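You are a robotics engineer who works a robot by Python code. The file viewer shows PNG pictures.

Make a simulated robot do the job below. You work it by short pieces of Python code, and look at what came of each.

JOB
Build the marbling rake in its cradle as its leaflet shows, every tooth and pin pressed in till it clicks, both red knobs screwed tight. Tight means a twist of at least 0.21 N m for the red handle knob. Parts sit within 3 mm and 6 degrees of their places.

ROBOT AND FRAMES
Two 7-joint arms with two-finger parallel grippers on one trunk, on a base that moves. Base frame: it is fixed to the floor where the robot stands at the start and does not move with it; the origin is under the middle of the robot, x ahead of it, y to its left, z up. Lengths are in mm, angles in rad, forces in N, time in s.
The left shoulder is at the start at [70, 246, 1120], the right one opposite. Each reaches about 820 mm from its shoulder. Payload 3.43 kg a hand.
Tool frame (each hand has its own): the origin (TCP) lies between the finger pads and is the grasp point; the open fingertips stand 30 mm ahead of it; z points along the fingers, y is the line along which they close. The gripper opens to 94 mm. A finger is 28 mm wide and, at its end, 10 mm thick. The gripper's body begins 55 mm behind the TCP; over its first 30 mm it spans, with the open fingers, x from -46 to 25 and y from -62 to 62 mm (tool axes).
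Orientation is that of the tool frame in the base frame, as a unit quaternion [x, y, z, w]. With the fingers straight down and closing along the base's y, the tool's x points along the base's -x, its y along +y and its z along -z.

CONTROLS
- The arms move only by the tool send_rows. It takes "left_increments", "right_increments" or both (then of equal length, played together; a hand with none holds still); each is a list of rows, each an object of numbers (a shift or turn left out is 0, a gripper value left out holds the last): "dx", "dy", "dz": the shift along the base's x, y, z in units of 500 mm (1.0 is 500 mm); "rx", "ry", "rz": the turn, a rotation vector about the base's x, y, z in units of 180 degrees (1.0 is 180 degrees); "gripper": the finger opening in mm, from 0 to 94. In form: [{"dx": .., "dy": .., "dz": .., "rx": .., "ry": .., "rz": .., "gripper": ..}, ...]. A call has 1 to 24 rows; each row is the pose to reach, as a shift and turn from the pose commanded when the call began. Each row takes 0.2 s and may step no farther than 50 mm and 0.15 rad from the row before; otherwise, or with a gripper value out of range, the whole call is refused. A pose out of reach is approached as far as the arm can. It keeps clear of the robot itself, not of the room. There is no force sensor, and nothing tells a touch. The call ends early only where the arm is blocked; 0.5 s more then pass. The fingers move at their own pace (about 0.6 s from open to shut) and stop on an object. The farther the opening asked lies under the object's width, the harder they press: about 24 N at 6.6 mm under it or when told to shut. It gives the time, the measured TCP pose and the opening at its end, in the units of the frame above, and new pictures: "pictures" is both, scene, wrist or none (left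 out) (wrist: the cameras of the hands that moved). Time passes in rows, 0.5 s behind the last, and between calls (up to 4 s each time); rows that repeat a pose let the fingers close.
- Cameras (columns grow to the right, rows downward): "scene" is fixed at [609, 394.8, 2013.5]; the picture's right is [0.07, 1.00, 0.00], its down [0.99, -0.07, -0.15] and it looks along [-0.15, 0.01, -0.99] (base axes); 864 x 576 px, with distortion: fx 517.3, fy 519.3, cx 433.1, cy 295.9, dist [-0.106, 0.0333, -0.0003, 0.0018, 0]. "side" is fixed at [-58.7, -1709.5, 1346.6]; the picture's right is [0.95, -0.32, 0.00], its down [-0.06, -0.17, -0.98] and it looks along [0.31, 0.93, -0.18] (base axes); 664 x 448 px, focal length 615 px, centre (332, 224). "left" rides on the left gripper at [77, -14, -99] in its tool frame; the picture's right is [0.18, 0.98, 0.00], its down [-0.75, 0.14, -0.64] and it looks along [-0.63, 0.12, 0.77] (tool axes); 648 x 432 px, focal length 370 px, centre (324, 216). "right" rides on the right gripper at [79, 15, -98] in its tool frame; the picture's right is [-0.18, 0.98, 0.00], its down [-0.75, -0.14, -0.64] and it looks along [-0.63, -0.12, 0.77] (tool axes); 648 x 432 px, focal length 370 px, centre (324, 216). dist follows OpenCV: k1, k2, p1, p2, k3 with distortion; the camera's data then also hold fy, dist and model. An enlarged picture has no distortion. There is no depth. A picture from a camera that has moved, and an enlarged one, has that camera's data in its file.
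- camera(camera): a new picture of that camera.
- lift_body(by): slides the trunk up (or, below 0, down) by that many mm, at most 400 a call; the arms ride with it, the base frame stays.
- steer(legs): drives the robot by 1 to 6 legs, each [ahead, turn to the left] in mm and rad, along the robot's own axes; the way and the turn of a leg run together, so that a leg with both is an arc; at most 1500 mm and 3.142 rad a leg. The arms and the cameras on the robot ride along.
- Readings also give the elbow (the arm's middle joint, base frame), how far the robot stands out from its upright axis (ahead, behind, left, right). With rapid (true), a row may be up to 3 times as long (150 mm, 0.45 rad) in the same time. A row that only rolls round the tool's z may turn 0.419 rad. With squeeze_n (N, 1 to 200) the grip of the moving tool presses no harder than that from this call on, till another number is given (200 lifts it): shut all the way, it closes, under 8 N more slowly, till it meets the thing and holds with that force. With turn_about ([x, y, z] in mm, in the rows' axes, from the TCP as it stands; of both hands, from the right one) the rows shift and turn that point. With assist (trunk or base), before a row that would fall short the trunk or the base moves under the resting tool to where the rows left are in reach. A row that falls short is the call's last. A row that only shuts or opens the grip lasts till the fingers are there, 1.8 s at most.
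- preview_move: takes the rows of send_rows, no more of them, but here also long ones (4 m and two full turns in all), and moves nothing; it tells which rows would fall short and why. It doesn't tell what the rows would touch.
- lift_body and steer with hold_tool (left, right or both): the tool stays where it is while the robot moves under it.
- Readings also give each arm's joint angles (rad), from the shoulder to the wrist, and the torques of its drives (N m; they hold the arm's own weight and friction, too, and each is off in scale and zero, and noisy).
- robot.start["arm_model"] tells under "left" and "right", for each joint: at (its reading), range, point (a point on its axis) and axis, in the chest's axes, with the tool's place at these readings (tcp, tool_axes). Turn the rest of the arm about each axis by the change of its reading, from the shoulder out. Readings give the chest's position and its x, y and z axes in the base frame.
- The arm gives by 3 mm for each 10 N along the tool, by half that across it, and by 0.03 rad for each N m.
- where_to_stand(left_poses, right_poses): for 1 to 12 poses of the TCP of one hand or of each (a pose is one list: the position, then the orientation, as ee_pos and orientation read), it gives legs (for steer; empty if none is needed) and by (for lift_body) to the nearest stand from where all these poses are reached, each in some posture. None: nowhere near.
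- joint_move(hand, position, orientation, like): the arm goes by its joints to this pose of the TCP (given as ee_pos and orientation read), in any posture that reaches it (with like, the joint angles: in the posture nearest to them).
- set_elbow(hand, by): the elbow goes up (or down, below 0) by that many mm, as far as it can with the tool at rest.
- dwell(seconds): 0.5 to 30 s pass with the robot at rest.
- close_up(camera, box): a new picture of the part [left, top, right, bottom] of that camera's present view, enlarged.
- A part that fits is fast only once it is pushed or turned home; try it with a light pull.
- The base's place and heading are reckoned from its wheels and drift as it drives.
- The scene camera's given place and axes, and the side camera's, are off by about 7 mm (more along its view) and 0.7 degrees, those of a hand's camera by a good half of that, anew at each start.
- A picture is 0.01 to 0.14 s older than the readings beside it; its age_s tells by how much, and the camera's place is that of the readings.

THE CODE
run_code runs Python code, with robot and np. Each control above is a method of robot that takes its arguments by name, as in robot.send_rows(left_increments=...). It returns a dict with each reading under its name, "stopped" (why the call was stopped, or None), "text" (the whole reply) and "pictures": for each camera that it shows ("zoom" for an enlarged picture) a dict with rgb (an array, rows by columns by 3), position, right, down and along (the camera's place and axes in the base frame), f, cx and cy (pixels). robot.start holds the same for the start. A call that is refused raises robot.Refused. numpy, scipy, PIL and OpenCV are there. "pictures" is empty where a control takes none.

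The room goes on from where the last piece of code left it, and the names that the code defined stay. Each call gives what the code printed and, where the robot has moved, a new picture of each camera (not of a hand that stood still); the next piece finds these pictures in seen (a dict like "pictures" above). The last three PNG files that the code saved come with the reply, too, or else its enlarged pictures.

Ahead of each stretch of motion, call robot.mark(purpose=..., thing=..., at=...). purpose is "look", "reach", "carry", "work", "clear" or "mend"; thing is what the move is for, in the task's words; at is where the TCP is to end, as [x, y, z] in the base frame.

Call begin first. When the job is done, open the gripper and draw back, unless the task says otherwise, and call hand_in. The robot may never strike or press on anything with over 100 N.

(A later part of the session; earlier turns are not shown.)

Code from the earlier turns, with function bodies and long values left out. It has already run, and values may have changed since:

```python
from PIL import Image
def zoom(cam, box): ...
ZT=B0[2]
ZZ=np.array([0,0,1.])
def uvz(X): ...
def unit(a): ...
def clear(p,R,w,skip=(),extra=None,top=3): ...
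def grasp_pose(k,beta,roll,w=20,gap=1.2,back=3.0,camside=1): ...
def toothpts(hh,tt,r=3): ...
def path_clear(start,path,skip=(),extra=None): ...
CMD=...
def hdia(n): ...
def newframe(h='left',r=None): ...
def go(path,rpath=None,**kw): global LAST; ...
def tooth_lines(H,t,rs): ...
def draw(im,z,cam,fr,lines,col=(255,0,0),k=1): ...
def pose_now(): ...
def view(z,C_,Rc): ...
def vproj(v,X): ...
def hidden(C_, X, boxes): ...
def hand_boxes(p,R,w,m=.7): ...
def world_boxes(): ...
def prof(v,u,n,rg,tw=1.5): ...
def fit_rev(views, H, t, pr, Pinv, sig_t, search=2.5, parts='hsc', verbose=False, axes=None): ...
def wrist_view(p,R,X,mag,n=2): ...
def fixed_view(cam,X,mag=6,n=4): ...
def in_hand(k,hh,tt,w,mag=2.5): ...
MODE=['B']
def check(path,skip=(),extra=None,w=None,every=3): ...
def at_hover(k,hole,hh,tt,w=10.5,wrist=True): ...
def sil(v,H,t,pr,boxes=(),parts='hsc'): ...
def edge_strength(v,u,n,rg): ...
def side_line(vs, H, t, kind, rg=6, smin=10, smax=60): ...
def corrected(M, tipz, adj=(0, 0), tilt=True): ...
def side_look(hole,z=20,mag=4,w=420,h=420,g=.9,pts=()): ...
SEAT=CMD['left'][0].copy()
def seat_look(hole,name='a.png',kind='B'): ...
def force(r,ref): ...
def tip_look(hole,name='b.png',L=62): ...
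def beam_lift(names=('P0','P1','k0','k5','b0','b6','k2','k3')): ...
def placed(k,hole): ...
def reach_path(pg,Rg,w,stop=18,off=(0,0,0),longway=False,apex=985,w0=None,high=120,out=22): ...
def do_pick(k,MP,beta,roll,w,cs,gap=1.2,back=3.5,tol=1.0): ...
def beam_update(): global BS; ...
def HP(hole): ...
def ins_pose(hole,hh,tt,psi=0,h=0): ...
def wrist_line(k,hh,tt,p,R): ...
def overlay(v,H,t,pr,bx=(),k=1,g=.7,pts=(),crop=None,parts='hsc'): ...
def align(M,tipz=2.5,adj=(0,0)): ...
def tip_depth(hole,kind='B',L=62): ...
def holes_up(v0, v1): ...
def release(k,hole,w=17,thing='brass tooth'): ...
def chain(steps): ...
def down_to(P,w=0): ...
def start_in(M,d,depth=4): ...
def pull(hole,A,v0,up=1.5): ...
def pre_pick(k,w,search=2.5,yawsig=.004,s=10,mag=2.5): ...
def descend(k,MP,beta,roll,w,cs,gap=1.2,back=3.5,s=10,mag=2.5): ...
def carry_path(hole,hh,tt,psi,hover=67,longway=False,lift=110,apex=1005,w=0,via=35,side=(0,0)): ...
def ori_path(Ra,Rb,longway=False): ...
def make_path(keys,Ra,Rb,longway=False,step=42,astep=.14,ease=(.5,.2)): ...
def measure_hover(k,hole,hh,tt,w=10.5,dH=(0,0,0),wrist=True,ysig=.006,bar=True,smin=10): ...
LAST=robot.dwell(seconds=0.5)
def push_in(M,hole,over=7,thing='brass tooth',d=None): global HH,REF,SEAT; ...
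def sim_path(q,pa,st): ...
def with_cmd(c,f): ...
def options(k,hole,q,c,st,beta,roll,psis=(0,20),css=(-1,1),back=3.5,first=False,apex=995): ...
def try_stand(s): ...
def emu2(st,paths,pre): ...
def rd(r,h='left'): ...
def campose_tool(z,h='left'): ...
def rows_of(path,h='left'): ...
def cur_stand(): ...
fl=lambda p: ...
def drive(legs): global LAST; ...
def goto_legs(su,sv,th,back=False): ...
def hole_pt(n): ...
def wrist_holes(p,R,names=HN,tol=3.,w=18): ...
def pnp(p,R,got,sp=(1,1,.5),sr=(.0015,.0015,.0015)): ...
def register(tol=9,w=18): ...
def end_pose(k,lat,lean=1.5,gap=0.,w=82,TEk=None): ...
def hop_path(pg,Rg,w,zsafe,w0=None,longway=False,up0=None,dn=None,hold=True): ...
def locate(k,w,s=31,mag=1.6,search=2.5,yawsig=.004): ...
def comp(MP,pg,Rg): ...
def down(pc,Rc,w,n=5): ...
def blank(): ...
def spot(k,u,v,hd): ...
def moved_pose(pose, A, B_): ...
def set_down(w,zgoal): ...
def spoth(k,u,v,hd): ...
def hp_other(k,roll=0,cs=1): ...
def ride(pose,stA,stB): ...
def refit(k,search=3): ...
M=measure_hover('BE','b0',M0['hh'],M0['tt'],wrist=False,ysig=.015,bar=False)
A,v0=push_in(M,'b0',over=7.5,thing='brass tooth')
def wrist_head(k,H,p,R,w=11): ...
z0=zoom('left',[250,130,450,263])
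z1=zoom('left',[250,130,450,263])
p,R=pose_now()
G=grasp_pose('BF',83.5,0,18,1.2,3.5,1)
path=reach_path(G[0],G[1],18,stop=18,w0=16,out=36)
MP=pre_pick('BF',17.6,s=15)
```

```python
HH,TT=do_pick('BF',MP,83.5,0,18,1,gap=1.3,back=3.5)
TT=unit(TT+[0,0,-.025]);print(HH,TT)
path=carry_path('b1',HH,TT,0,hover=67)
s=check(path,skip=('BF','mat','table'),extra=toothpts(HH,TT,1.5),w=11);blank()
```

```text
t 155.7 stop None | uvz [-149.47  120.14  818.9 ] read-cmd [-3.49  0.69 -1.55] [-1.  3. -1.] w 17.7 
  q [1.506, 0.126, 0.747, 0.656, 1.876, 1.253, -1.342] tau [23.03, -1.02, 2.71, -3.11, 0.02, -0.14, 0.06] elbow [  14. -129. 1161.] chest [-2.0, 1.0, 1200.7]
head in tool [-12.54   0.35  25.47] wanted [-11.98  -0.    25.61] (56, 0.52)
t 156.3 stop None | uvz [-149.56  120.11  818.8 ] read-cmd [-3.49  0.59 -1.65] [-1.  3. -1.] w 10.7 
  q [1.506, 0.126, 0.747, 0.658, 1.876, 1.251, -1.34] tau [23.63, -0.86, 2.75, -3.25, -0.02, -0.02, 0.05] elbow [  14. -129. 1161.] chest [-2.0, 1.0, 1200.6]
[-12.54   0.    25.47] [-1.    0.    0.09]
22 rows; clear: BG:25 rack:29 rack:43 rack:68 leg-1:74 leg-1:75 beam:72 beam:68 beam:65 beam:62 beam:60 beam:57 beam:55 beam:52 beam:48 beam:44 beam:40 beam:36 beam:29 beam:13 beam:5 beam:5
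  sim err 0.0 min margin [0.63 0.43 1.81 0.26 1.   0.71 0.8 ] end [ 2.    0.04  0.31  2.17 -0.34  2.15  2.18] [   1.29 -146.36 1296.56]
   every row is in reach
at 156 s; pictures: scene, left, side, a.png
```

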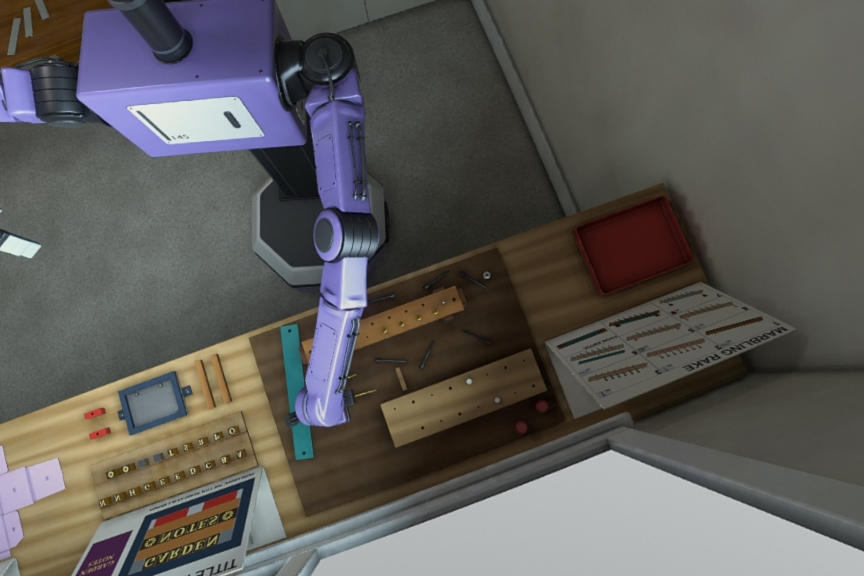

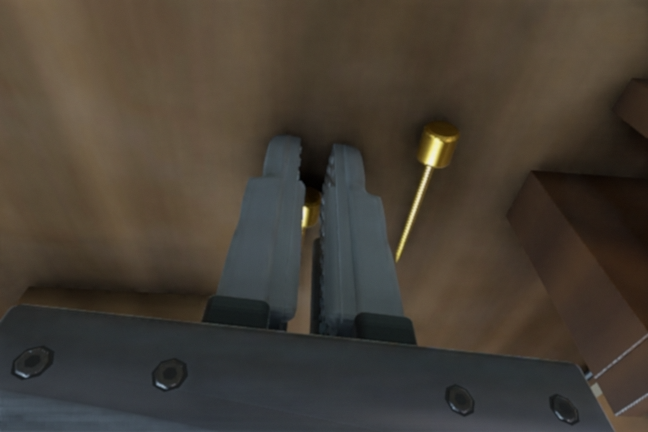

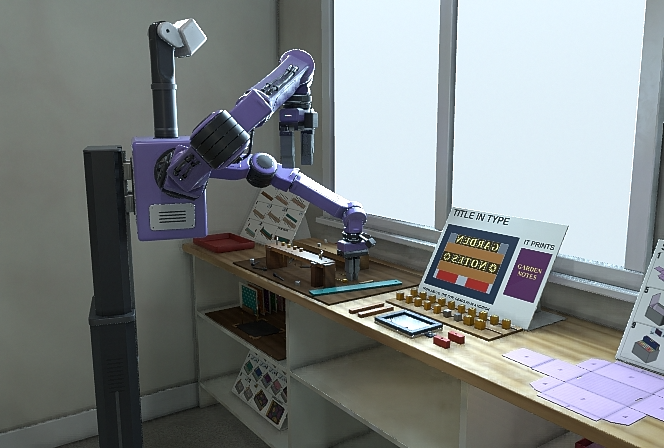

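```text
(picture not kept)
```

```python
CMD['left'][0]=CMD['left'][0]+np.array([-3.2,.6,-.8])
path=carry_path('b1',HH,TT,0,hover=67)
robot.mark(purpose='carry',thing='brass tooth',at=fl(ins_pose('b1',HH,TT,0,0)[0]))
go(path);M=measure_hover('BF','b1',HH,TT,wrist=False,ysig=.015)
```

```text
t 161.1 stop None | uvz [-79.18 -11.25 959.8 ] read-cmd [1.13 1.66 0.99] [-3.  8. -3.] w 10.7 
  q [2.059, -0.106, 0.246, 2.183, -0.169, 2.04, 2.37] tau [15.24, 1.03, 0.35, -0.34, -0.14, 0.72, 0.04] elbow [ -35. -167. 1307.] chest [-2.0, 0.6, 1199.2]
bar shift [ 0.14 -0.08 -0.19] n 9 res 0.09
readings: tip-hole [ 0.29 -0.55  5.42] pose-cmd [0.46 1.18 0.62] [-2.8  8.3 -3. ]
side line 0.97 0.008 0.71 | head-hole [-0.27 -1.08 72.24] tip-hole [-1.88 -4.01  4.32] tilt mrad [-24. -43.] vs readings [-0.58 -1.11 -1.18] (119, 0.73)
at 161 s; pictures: scene, left, side, a.png
```

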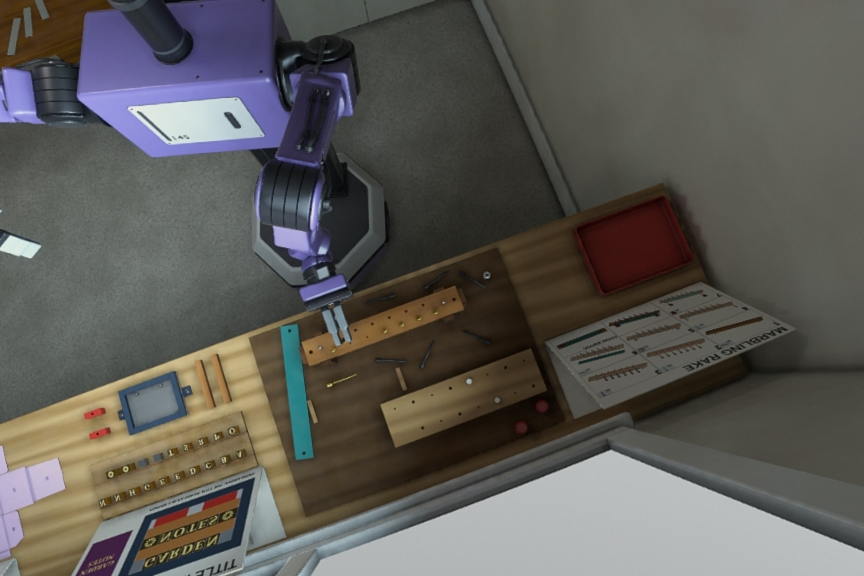

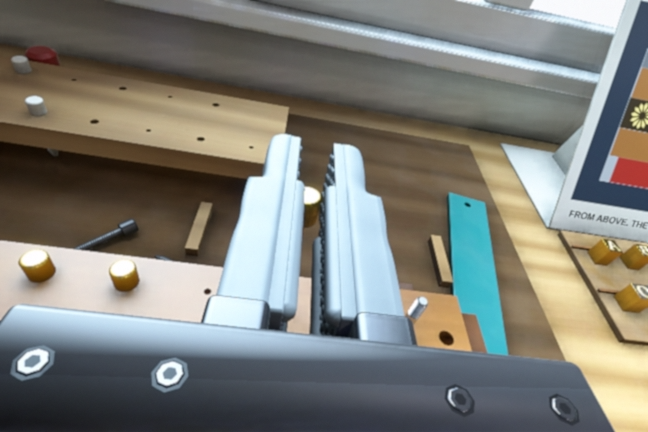

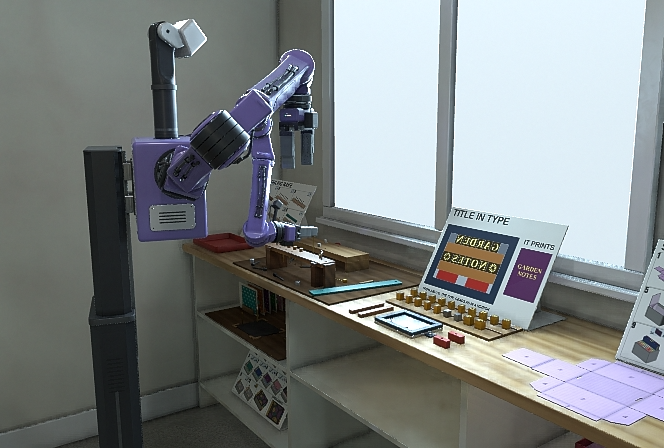

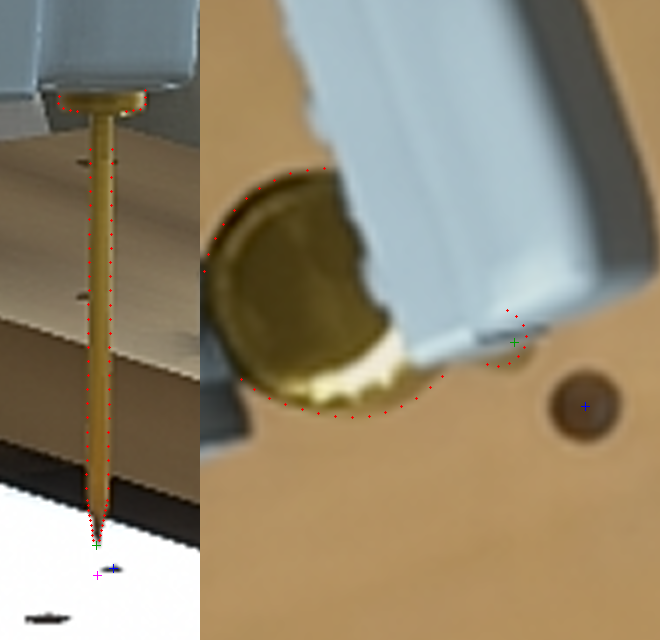

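```python
HH,TT=align(M,2.5);M=measure_hover('BF','b1',HH,TT,wrist=False,ysig=.015,bar=False)
```

```text
shift [-0.1   0.4  -2.73]
t 162.0 stop None | uvz [-80.68 -11.81 955.8 ] read-cmd [ 0.61  0.04 -0.28] [-5.  6. -3.] w 10.7 
  q [2.025, -0.157, 0.223, 2.152, -0.175, 2.096, 2.358] tau [15.54, 0.9, 0.14, -0.3, -0.07, 0.61, 0.06] elbow [ -44. -170. 1298.] chest [-2.0, 0.9, 1199.2]
readings: tip-hole [-0.61 -0.33  1.57] pose-cmd [ 0.08  0.66 -0.36] [-4.5  5.5 -3.2]
side line 0.29 -0.004 0.72 | head-hole [-0.34 -0.48 69.53] tip-hole [0.24 0.45 1.54] tilt mrad [ 8. 14.] vs readings [ 0.1  -0.   -0.04] (134, 0.69)
at 162 s; pictures: scene, left, side, a.png
```

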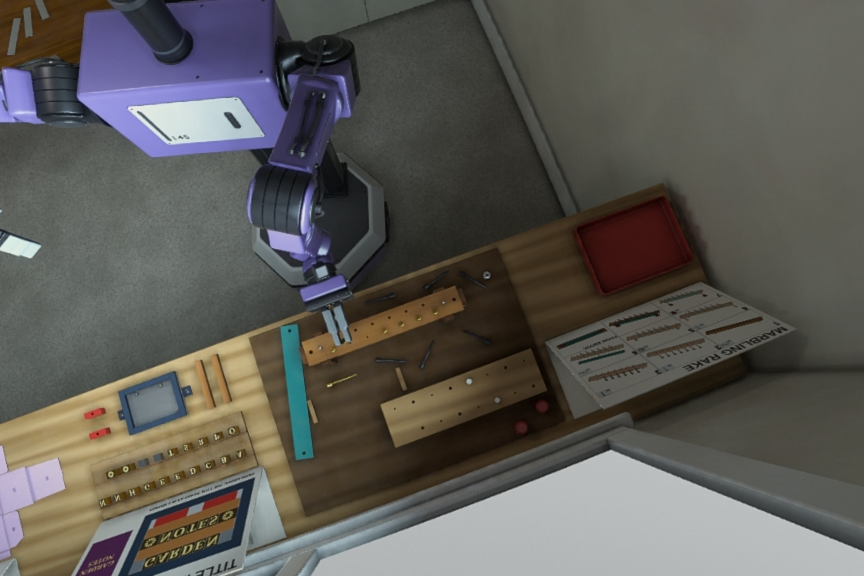

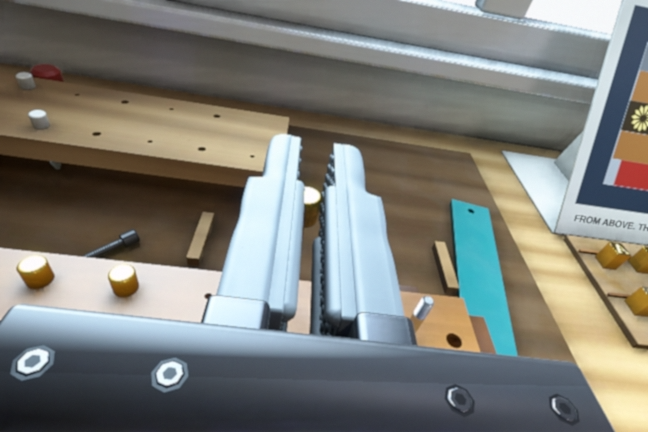

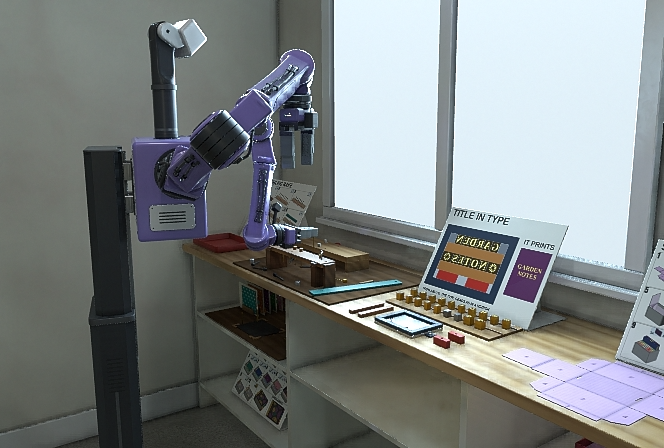

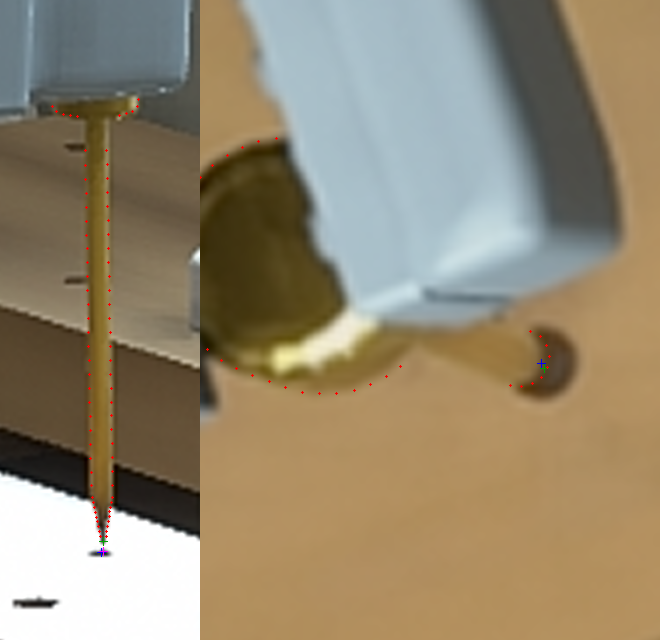

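```python
def seat(k,hole,M,thing,d=None,over=7,depth=4,up=1.0):
    global A,v0
    R0=LAST;tip=M['H']+68*M['t'];e=uvz(M['Hc'])-uvz(tip);d=e[:2]*.6 if d is None else d
    robot.mark(purpose='work',thing=thing,at=fl(CMD['left'][0]-ZZ*(M['H'][2]-6-ZT)))
    start_in(M,d,depth=depth);F=force(LAST,R0);p,R=pose_now();dz=p[2]-M['p'][2]+(tip[2]-ZT)+depth
    print('start F',F,'short by',round(dz,1))
    if F[2]>5 or dz>2.6: print('NOT ENTERED');return False
    M2=dict(M);M2.update(p=p,R=R,H=p+R@M['hh'],t=R@M['tt'])
    A,v0=push_in(M2,hole,over=over,thing=thing);pull(hole,A,v0,up=up);return True
ok=seat('BF','b1',M,'brass tooth')
```

```text
t 163.0 stop None | uvz [-81.34 -12.74 949.8 ] read-cmd [ 0.13 -0.64 -0.74] [-4.  6.  1.] w 10.7 
  q [2.005, -0.164, 0.222, 2.136, -0.175, 2.101, 2.356] tau [15.33, 1.07, 0.49, -0.45, -0.13, 0.58, 0.11] elbow [ -50. -166. 1293.] chest [-2.0, 0.8, 1199.2]
start F [ 0.4  0.1 -0. ] short by 0.3
t 164.9 stop None | uvz [-80.2  -12.39 890.  ] read-cmd [-0.12 -1.37  4.8 ] [ -3. -11.  -1.] w 10.7 
  q [1.766, -0.187, 0.161, 1.943, -0.241, 2.176, 2.344] tau [9.4, -0.15, 0.9, 1.41, -0.02, -1.2, 0.06] elbow [ -60. -155. 1226.] chest [-3.1, -0.9, 1199.6]
F [-0.1 -0.7 13.6] head underside by readings [-0.4   0.15 -2.16]
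t 165.8 stop None | uvz [-80.71 -11.71 893.  ] read-cmd [ 0.68 -1.67 -0.2 ] [-8.  7. -3.] w 10.7 
  q [1.792, -0.173, 0.175, 1.97, -0.239, 2.159, 2.344] tau [18.06, 1.0, 0.21, -0.09, -0.02, 0.85, -0.02] elbow [ -55. -154. 1237.] chest [-0.9, 1.4, 1201.6]
F [-0.5  1.  -3. ] bar rose {'P0': 4.03}
at 166 s; pictures: scene, left, side, a.png
```

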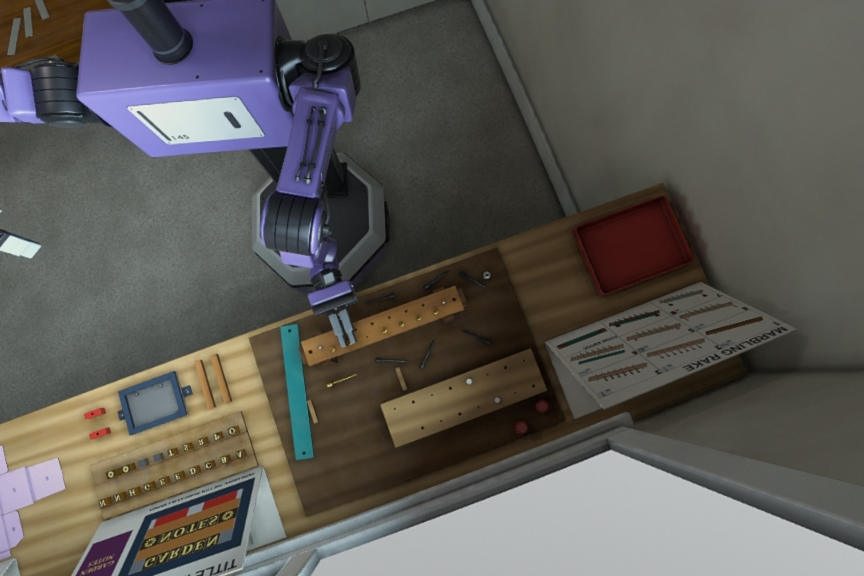

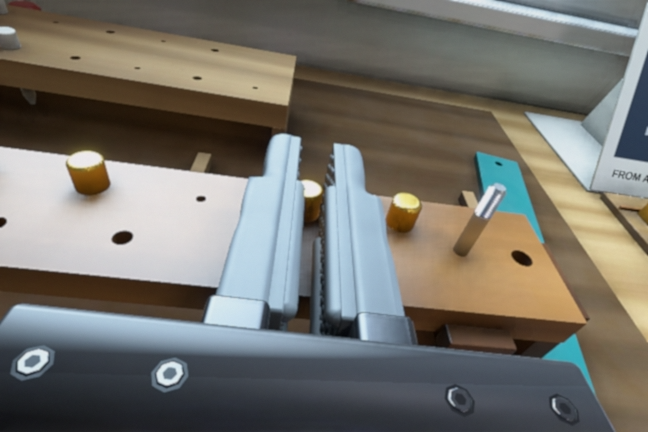

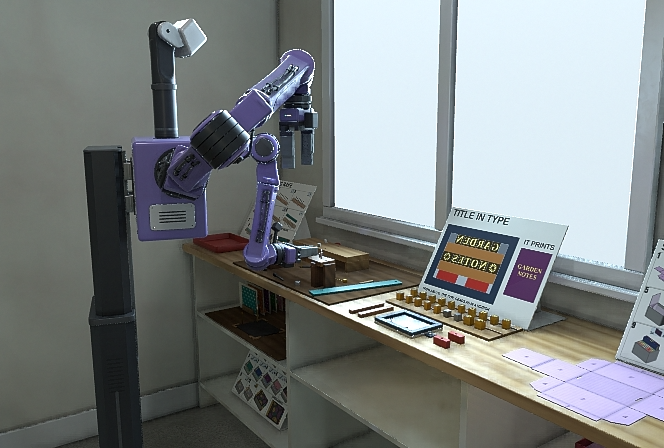

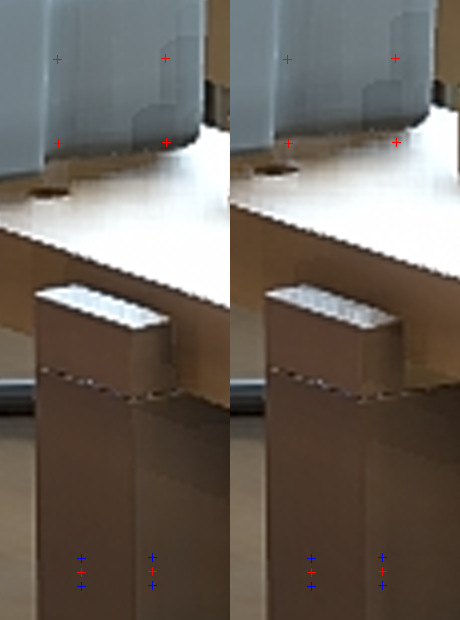

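```python
release('BF','b1',w=17)
for ro in (0,2,4): 
    G=grasp_pose('BG',83.5,ro,18,1.2,3.5,1);print(ro,G[2],clear(G[0],G[1],18,skip=('BG','mat','table')))
G=grasp_pose('BG',83.5,3,18,1.2,3.5,1)
path=reach_path(G[0],G[1],18,stop=18,w0=17)
s=check(path,skip=('mat','table'));blank()
```

```text
t 166.9 stop None | uvz [-80.83 -12.37 889.8 ] read-cmd [ 0.08 -1.97 -0.4 ] [-4.  8. -2.] w 16.7 
  q [1.784, -0.175, 0.171, 1.963, -0.239, 2.159, 2.34] tau [15.96, 1.13, 0.52, 0.13, -0.09, 0.69, 0.07] elbow [ -55. -156. 1232.] chest [-1.0, 1.2, 1201.8]
0 [-11.99  -0.    25.52] [(3.9, 'beam'), (6.5, 'leg-1'), (12.1, 'stop-1')]
2 [-11.93  -0.    26.12] [(7.4, 'beam'), (8.6, 'leg-1'), (15.6, 'stop-1')]
4 [-11.86  -0.    26.71] [(10.7, 'leg-1'), (10.9, 'beam'), (19.1, 'stop-1')]
22 rows; clear: BF:2 BF:24 BF:40 stud-1:43 stud-1:42 stud-1:42 stud-1:42 stud-1:42 stud-1:43 stud-1:44 stud-1:46 stud-1:48 stud-1:50 stud-1:53 stud-1:56 stud-1:59 leg-1:49 leg-1:28 leg-1:23 BG:18 BG:10 BG:10
  sim err 0.0 min margin [0.68 0.26 1.78 0.31 1.01 0.67 0.71] end [ 1.59  0.15  0.79  0.87  1.82  1.27 -1.09] [  14.93 -125.39 1187.95]
   every row is in reach
at 167 s; pictures: scene, left, side, a.png
```

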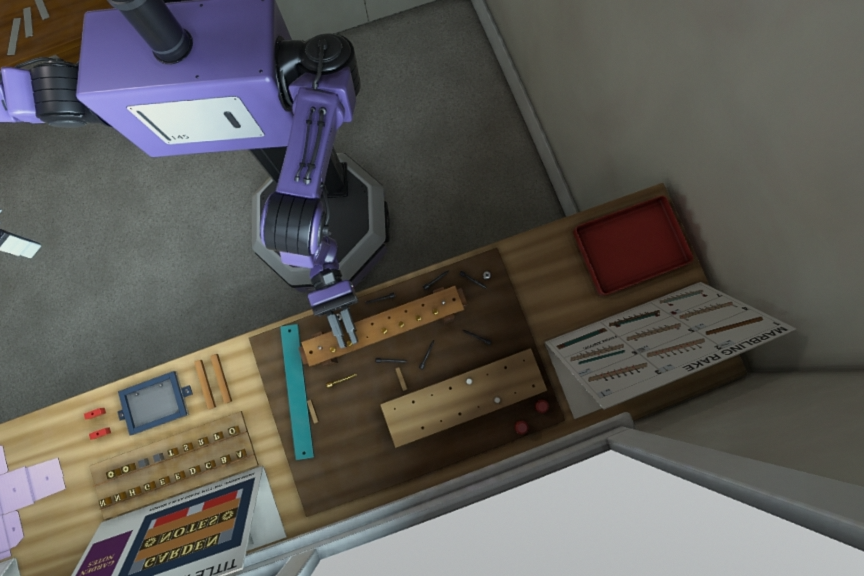

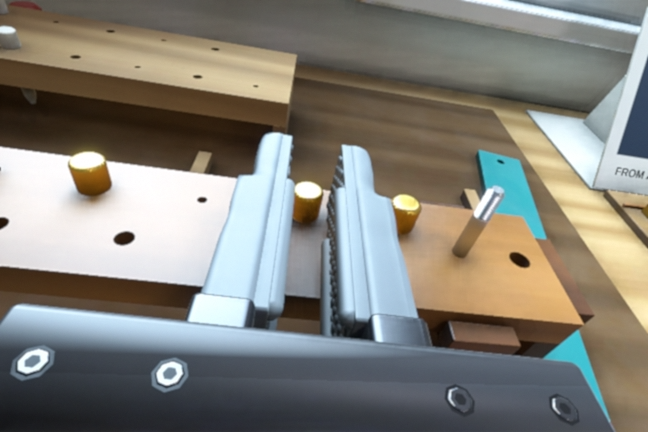

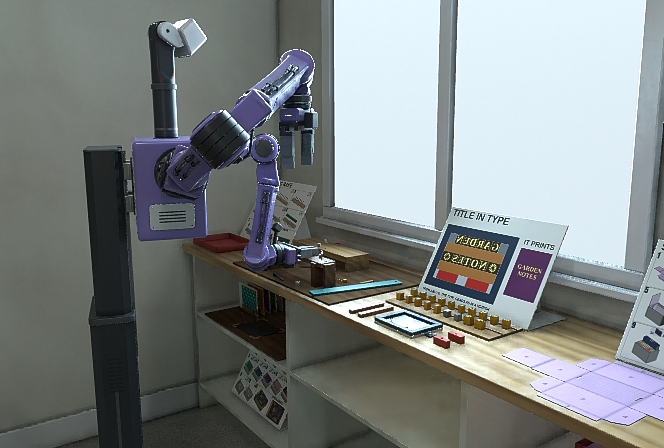

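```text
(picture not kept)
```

```python
robot.mark(purpose='reach',thing='brass tooth',at=fl(G[0]))
go(path);MP=pre_pick('BG',17.6,s=15)
Image.fromarray(tip_depth('b1')[0]).save('b.png')
```

```text
t 171.6 stop None | uvz [-181.34   78.34  840.  ] read-cmd [-0.77 -0.01  2.47] [5. 1. 0.] w 17.4 
  q [1.621, 0.138, 0.75, 0.885, 1.866, 1.264, -1.096] tau [23.27, 0.41, 3.57, -2.72, -0.06, -0.06, 0.09] elbow [  16. -130. 1192.] chest [-2.0, 0.1, 1199.7]
pose-cmd [-0.45  0.66  2.42] [4.3 1.8 0.3] tooth shift [ 0.75  0.29 -0.  ] yaw mrad 7.1 (52, 0.77)
at 172 s; pictures: scene, left, side, a.png, b.png
```

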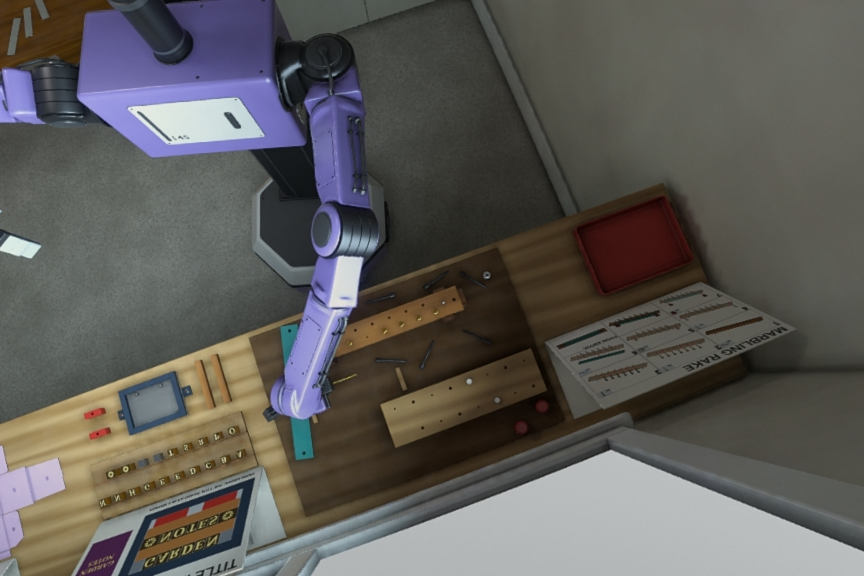

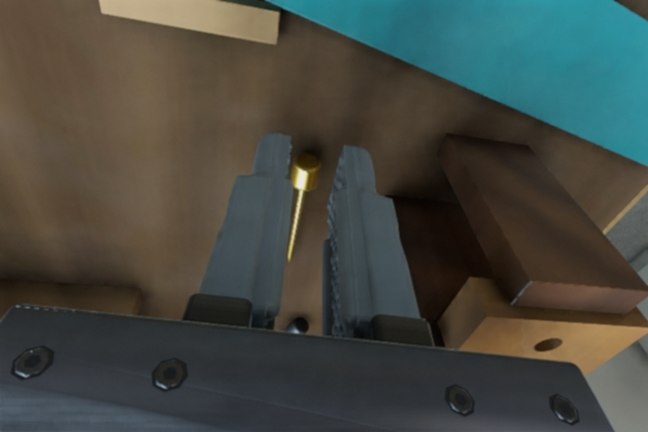

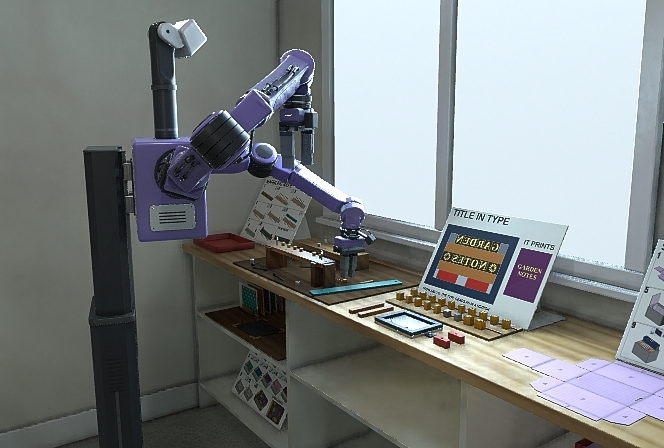

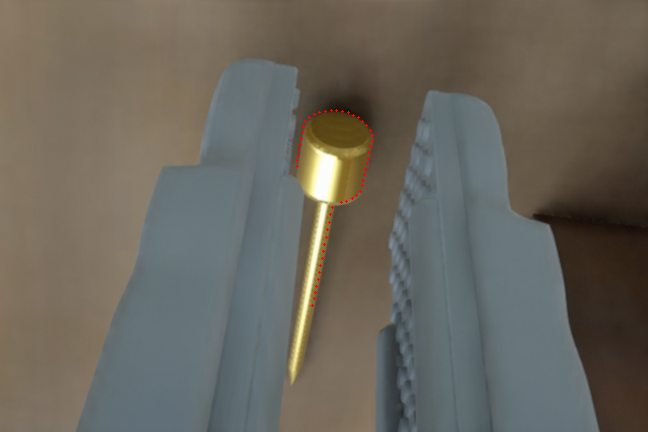

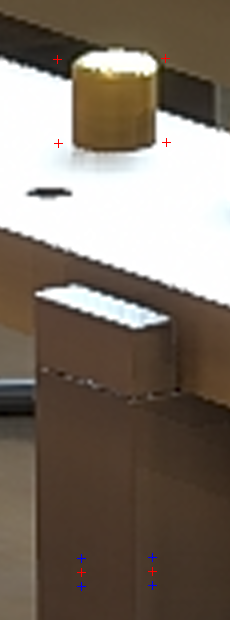

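```python
HH,TT=do_pick('BG',MP,83.5,3,18,1,gap=1.2,back=3.5)
TT=unit(TT+[0,0,-.035]);print(HH,TT,LAST['left_gripper_width'])
path=carry_path('b2',HH,TT,0,hover=67,side=(0,12))
s=check(path,skip=('BG','mat','table'),extra=toothpts(HH,TT,1.5),w=11)
cl=path_clear(CMD['left'],[(a,b,11) for a,b,_ in path[:-3]],('BG','mat','table'),toothpts(HH,TT,1.5))
if 'every row' in s and 9.5<LAST['left_gripper_width']<11.5 and min(cl)[0]>8:
    robot.mark(purpose='carry',thing='brass tooth',at=fl(ins_pose('b2',HH,TT,0,0)[0]))
    go(path);M=measure_hover('BG','b2',HH,TT,wrist=False,ysig=.015)
```

```text
t 172.6 stop None | uvz [-182.76   79.59  819.2 ] read-cmd [ 0.61 -0.95  2.06] [1. 1. 2.] w 17.5 
  q [1.553, 0.112, 0.759, 0.799, 1.868, 1.253, -1.117] tau [21.13, -0.95, 3.04, -2.02, 0.09, -0.17, 0.08] elbow [   8. -129. 1171.] chest [-2.3, 1.1, 1198.7]
head in tool [-13.52   0.95  25.89] wanted [-11.89  -0.    26.42] (64, 0.65)
t 173.3 stop None | uvz [-182.2    79.44  819.  ] read-cmd [ 1.66 -1.73  1.23] [ 0. -6. -1.] w 10.5 
  q [1.569, 0.108, 0.724, 0.819, 1.911, 1.225, -1.114] tau [21.79, 1.85, 1.94, -2.42, -0.17, 0.27, 0.12] elbow [  10. -129. 1179.] chest [-2.0, 0.2, 1198.4]
[-11.89  -0.    26.42] [-1.    0.    0.07] 10.5
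22 rows; clear: beam:17 leg-1:31 leg-1:39 leg-1:45 leg-1:51 BF:52 BF:50 BF:49 BF:48 BF:48 BF:47 BF:46 BF:45 BF:43 BF:42 BF:40 BF:40 beam:36 beam:28 beam:13 beam:5 beam:5
  sim err 0.0 min margin [0.57 0.47 1.83 0.2  0.96 0.67 0.74] end [ 2.02  0.08  0.2   2.24 -0.45  2.19  2.24] [  14.57 -144.19 1298.28]
   every row is in reach
t 178.2 stop None | uvz [-40.31 -12.67 957.5 ] read-cmd [ 0.89 -0.23 -0.4 ] [-0.  8.  1.] w 10.5 
  q [2.042, -0.075, 0.147, 2.234, -0.283, 2.105, 2.412] tau [14.99, 0.21, 0.06, -0.3, -0.07, 0.69, 0.04] elbow [ -23. -158. 1307.] chest [-1.4, 1.8, 1200.4]
bar shift [-0.07  0.08 -0.29] n 8 res 0.1
readings: tip-hole [ 0.02 -0.47  4.61] pose-cmd [ 0.33 -0.14 -0.22] [-1.   6.7 -0.8]
side line 1.44 0.026 0.68 | head-hole [ 0.11 -1.37 72.6 ] tip-hole [-0.86 -4.81  4.69] tilt mrad [-14. -51.] vs readings [ 0.16 -1.35 -0.01] (102, 0.74)
at 178 s; pictures: scene, left, side, a.png
```

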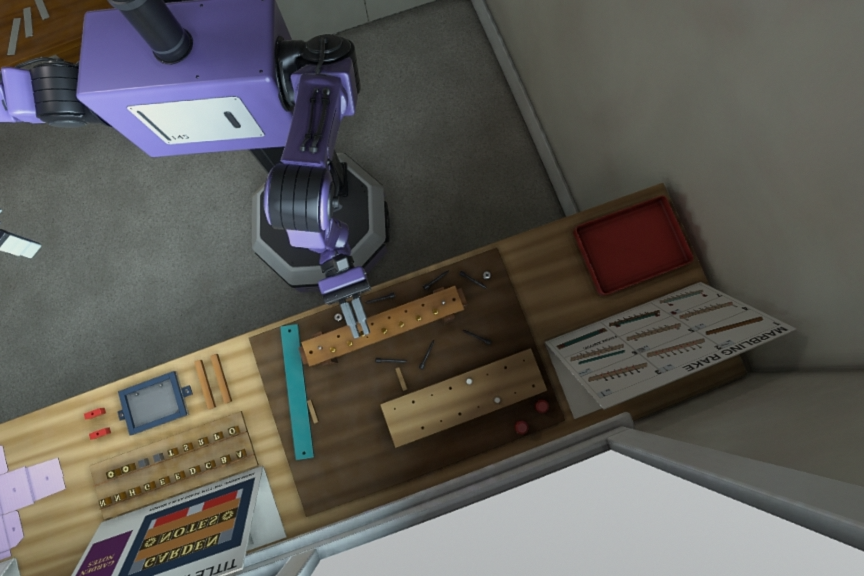

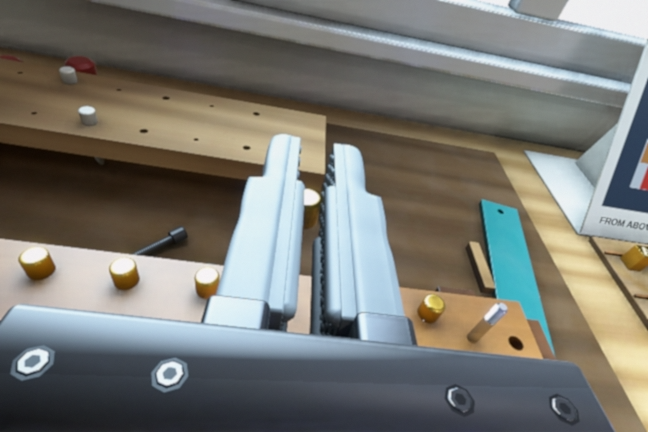

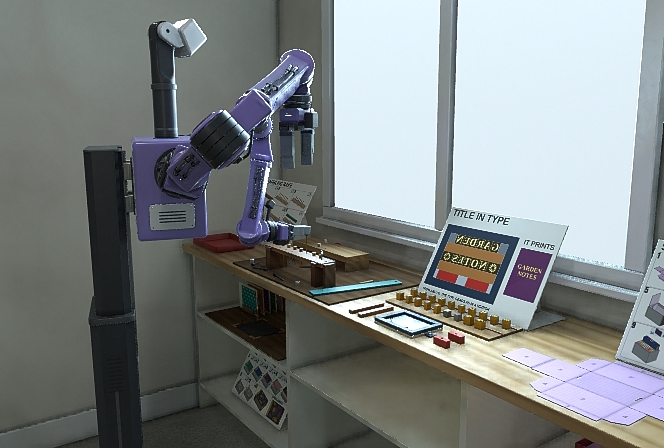

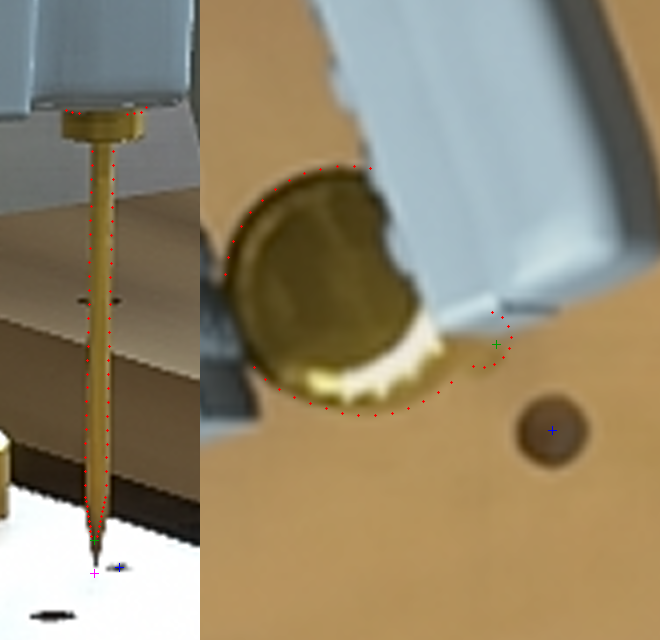

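```python
HH2=M['hh']+3.7*M['tt'];TT2=M['tt']
M=measure_hover('BG','b2',HH2,TT2,wrist=False,ysig=.015,bar=False);print(M['hh'],M['tt'])
```

```text
readings: tip-hole [-0.92 -5.    1.  ] pose-cmd [ 0.33 -0.14 -0.22] [-1.   6.7 -0.8]
side line 0.07 0.008 0.69 | head-hole [-0.2  -1.76 69.24] tip-hole [-0.78 -4.65  1.31] tilt mrad [ -9. -43.] vs readings [-0.26 -0.2   0.34] (120, 0.72)
[-15.39   0.16  24.96] [-1.    0.01  0.04]
at 178 s; pictures: a.png
```

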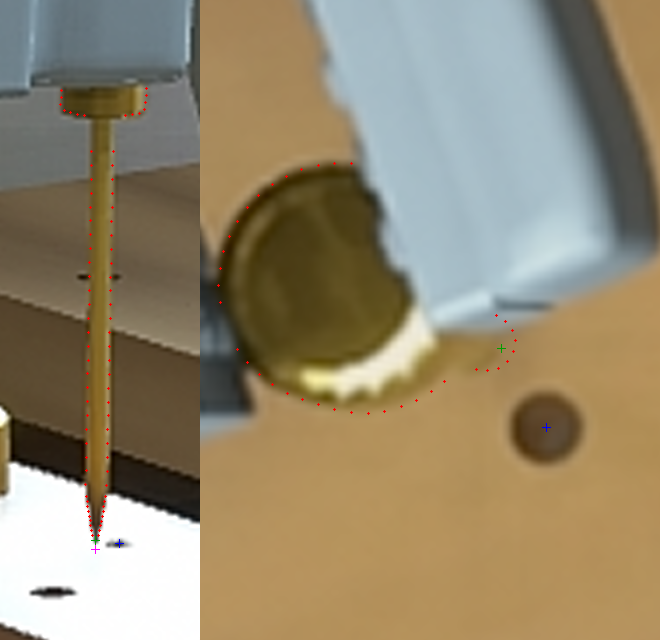

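```python
HH,TT=align(M,3.2);M=measure_hover('BG','b2',HH,TT,wrist=False,ysig=.015,bar=False)
```

```text
shift [0.05 1.04 0.94]
t 179.2 stop None | uvz [-40.26 -12.14 957.7 ] read-cmd [ 0.41 -0.38 -1.14] [ 2.  2. -1.] w 10.5 
  q [2.019, -0.117, 0.129, 2.213, -0.29, 2.164, 2.405] tau [16.27, 0.01, -0.11, 0.15, 0.01, 0.71, 0.06] elbow [ -34. -164. 1299.] chest [-1.4, 2.0, 1200.4]
readings: tip-hole [-0.25 -0.24  2.63] pose-cmd [-0.19 -0.57 -0.9 ] [ 0.6  2.5 -1.4]
side line -0.43 0.008 0.77 | head-hole [-0.46 -0.2  71.48] tip-hole [-0.81  0.16  3.48] tilt mrad [-5.  5.] vs readings [-0.18  0.34  0.85] (135, 0.73)
at 179 s; pictures: scene, left, side, a.png
```

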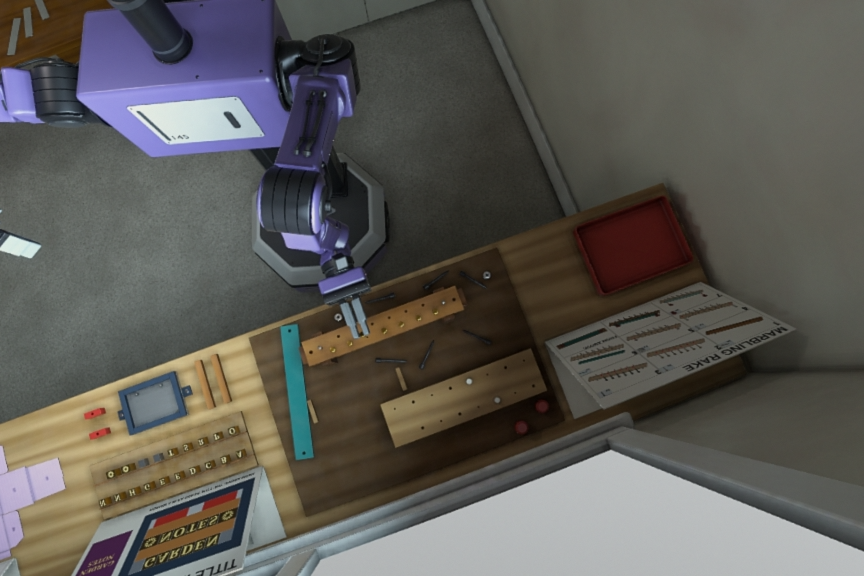

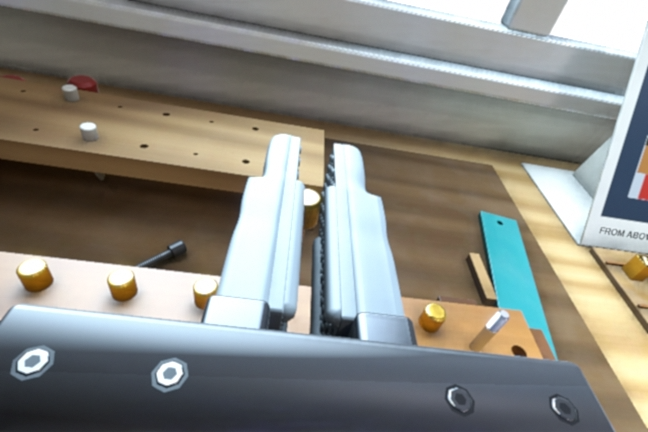

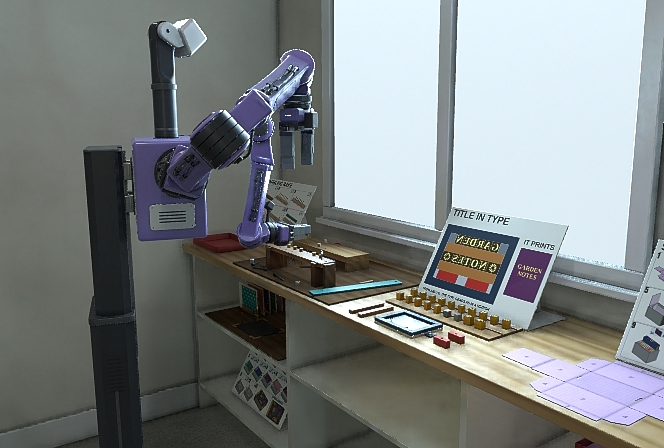

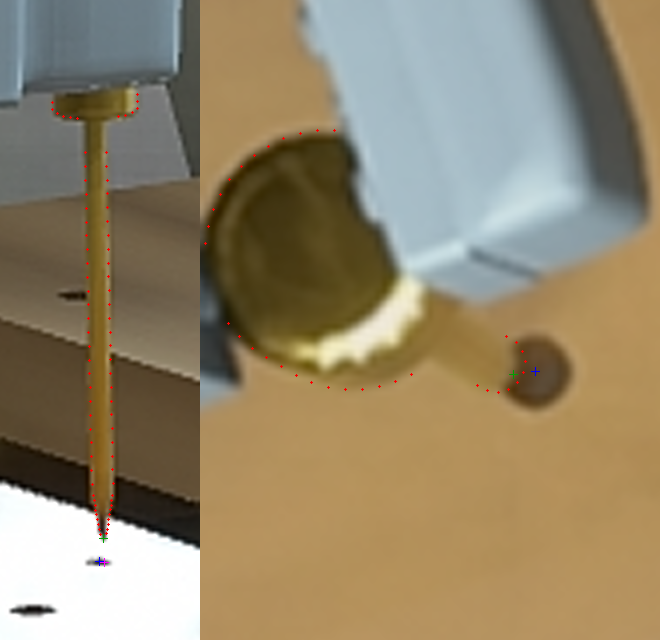

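```python
ok=seat('BG','b2',M,'brass tooth',d=(0.9,0.2),over=8,up=0)
```

```text
t 180.2 stop None | uvz [-40.41 -12.7  951.  ] read-cmd [-0.02 -1.59 -0.35] [2. 1. 2.] w 10.5 
  q [1.99, -0.126, 0.124, 2.19, -0.291, 2.175, 2.403] tau [14.97, -0.13, 0.1, -0.26, -0.17, 0.48, 0.09] elbow [ -39. -162. 1290.] chest [-1.4, 1.8, 1200.4]
start F [ 0.7 -1.3  1.8] short by 0.4
t 182.0 stop None | uvz [-39.13 -13.47 889.3 ] read-cmd [-1.07 -0.89  4.4 ] [  4. -12.   4.] w 11.0 
  q [1.752, -0.159, 0.072, 1.991, -0.321, 2.238, 2.407] tau [8.84, -0.25, 0.43, 1.21, -0.14, -1.22, 0.07] elbow [ -50. -152. 1225.] chest [-2.1, 0.7, 1199.3]
F [-1.1 -1.5 13.5] head underside by readings [ 0.84 -0.14 -2.71]
t 182.8 stop None | uvz [-40.63 -12.66 891.3 ] read-cmd [ 0.13 -2.1  -1.6 ] [-3.  5.  3.] w 10.5 
  q [1.778, -0.143, 0.086, 2.018, -0.321, 2.215, 2.407] tau [18.16, 0.7, -0.41, -0.15, 0.08, 1.05, 0.01] elbow [ -46. -149. 1228.] chest [-1.6, 1.3, 1200.1]
F [-0.9  0.7 -4.4] bar rose {'k0': 3.46, 'P0': 4.2}
at 183 s; pictures: scene, left, side, a.png
```

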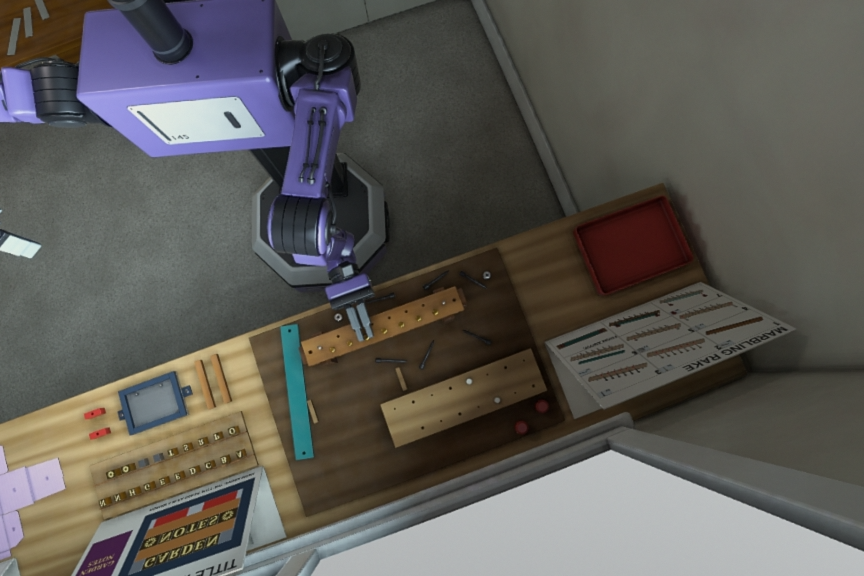

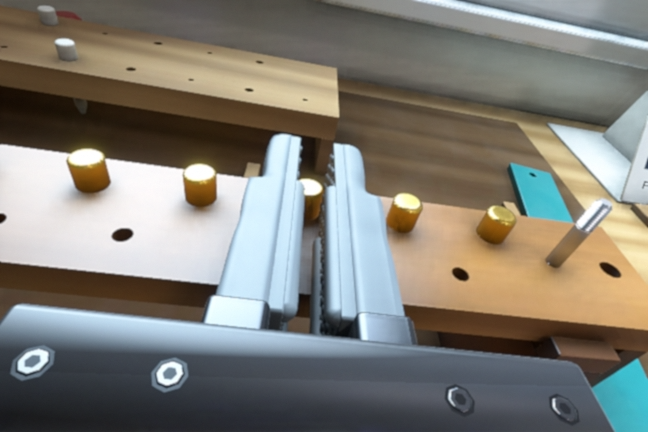

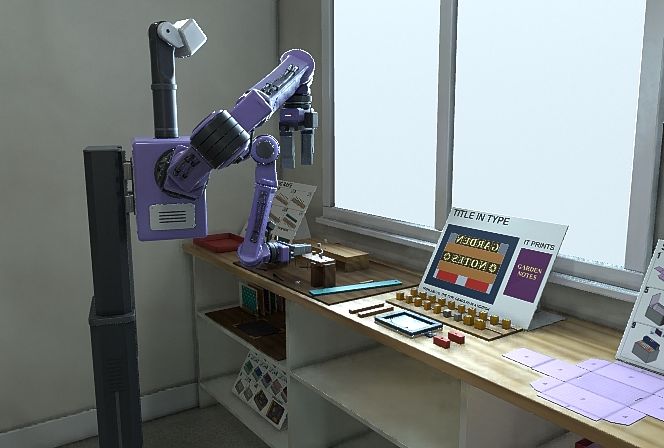

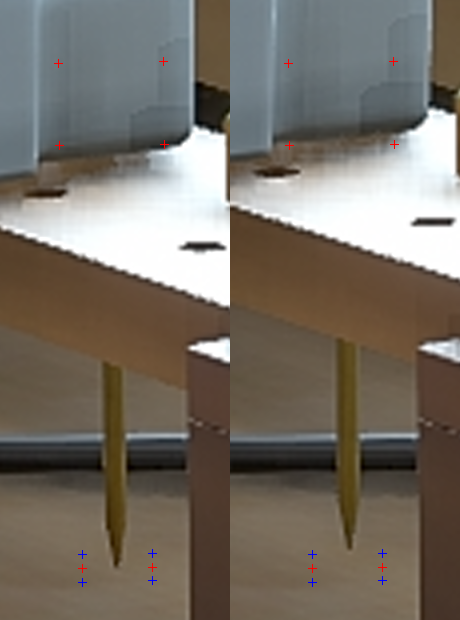

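```python
SEAT=SEAT-ZZ*.6;release('BG','b2',w=17)
for k in ('KA','KB','KC','KD','KE','KF'):
    for cs in (1,-1):
        print(k,cs,[(ro,clear(*grasp_pose(k,83.5,ro,18,1.2,3.5,cs)[:2],18,skip=(k,'mat','table'),top=1)[0]) for ro in (-6,-3,0,3,6)])
blank()
```

```text
t 183.9 stop None | uvz [-40.71 -11.02 889.9 ] read-cmd [ 1.73 -1.7  -0.4 ] [-0.  5.  0.] w 16.5 
  q [1.772, -0.143, 0.082, 2.011, -0.323, 2.215, 2.407] tau [15.94, -0.5, -0.01, 0.23, 0.11, 0.72, 0.04] elbow [ -46. -149. 1229.] chest [-1.6, 1.3, 1200.2]
KA 1 [(-6, (-2.1, 'beam')), (-3, (-0.3, 'beam')), (0, (1.3, 'beam')), (3, (4.5, 'beam')), (6, (7.6, 'beam'))]
KA -1 [(-6, (-2.1, 'beam')), (-3, (-0.3, 'beam')), (0, (1.3, 'beam')), (3, (4.5, 'beam')), (6, (7.6, 'beam'))]
KB 1 [(-6, (6.0, 'beam')), (-3, (3.7, 'beam')), (0, (1.3, 'beam')), (3, (-1.0, 'beam')), (6, (-4.3, 'beam'))]
KB -1 [(-6, (6.0, 'beam')), (-3, (3.7, 'beam')), (0, (1.3, 'beam')), (3, (-1.0, 'beam')), (6, (-4.3, 'beam'))]
KC 1 [(-6, (3.9, 'KB')), (-3, (3.6, 'KB')), (0, (3.5, 'KB')), (3, (2.4, 'beam')), (6, (0.5, 'beam'))]
KC -1 [(-6, (3.9, 'KB')), (-3, (3.6, 'KB')), (0, (3.5, 'KB')), (3, (2.4, 'beam')), (6, (0.5, 'beam'))]
KD 1 [(-6, (-6.1, 'beam')), (-3, (-2.7, 'beam')), (0, (-4.1, 'BG')), (3, (-0.3, 'BG')), (6, (4.1, 'BG'))]
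KD -1 [(-6, (-6.1, 'beam')), (-3, (-2.7, 'beam')), (0, (-4.1, 'BG')), (3, (-0.3, 'BG')), (6, (4.1, 'BG'))]
KE 1 [(-6, (15.2, 'rack')), (-3, (13.8, 'rack')), (0, (11.9, 'rack')), (3, (10.1, 'rack')), (6, (8.1, 'rack'))]
KE -1 [(-6, (15.2, 'rack')), (-3, (13.8, 'rack')), (0, (11.9, 'rack')), (3, (10.1, 'rack')), (6, (8.1, 'rack'))]
KF 1 [(-6, (6.5, 'rack')), (-3, (8.4, 'rack')), (0, (10.2, 'rack')), (3, (12.1, 'rack')), (6, (13.4, 'rack'))]
KF -1 [(-6, (6.5, 'rack')), (-3, (8.4, 'rack')), (0, (10.2, 'rack')), (3, (12.1, 'rack')), (6, (13.4, 'rack'))]
at 184 s; pictures: scene, left, side, a.png
```

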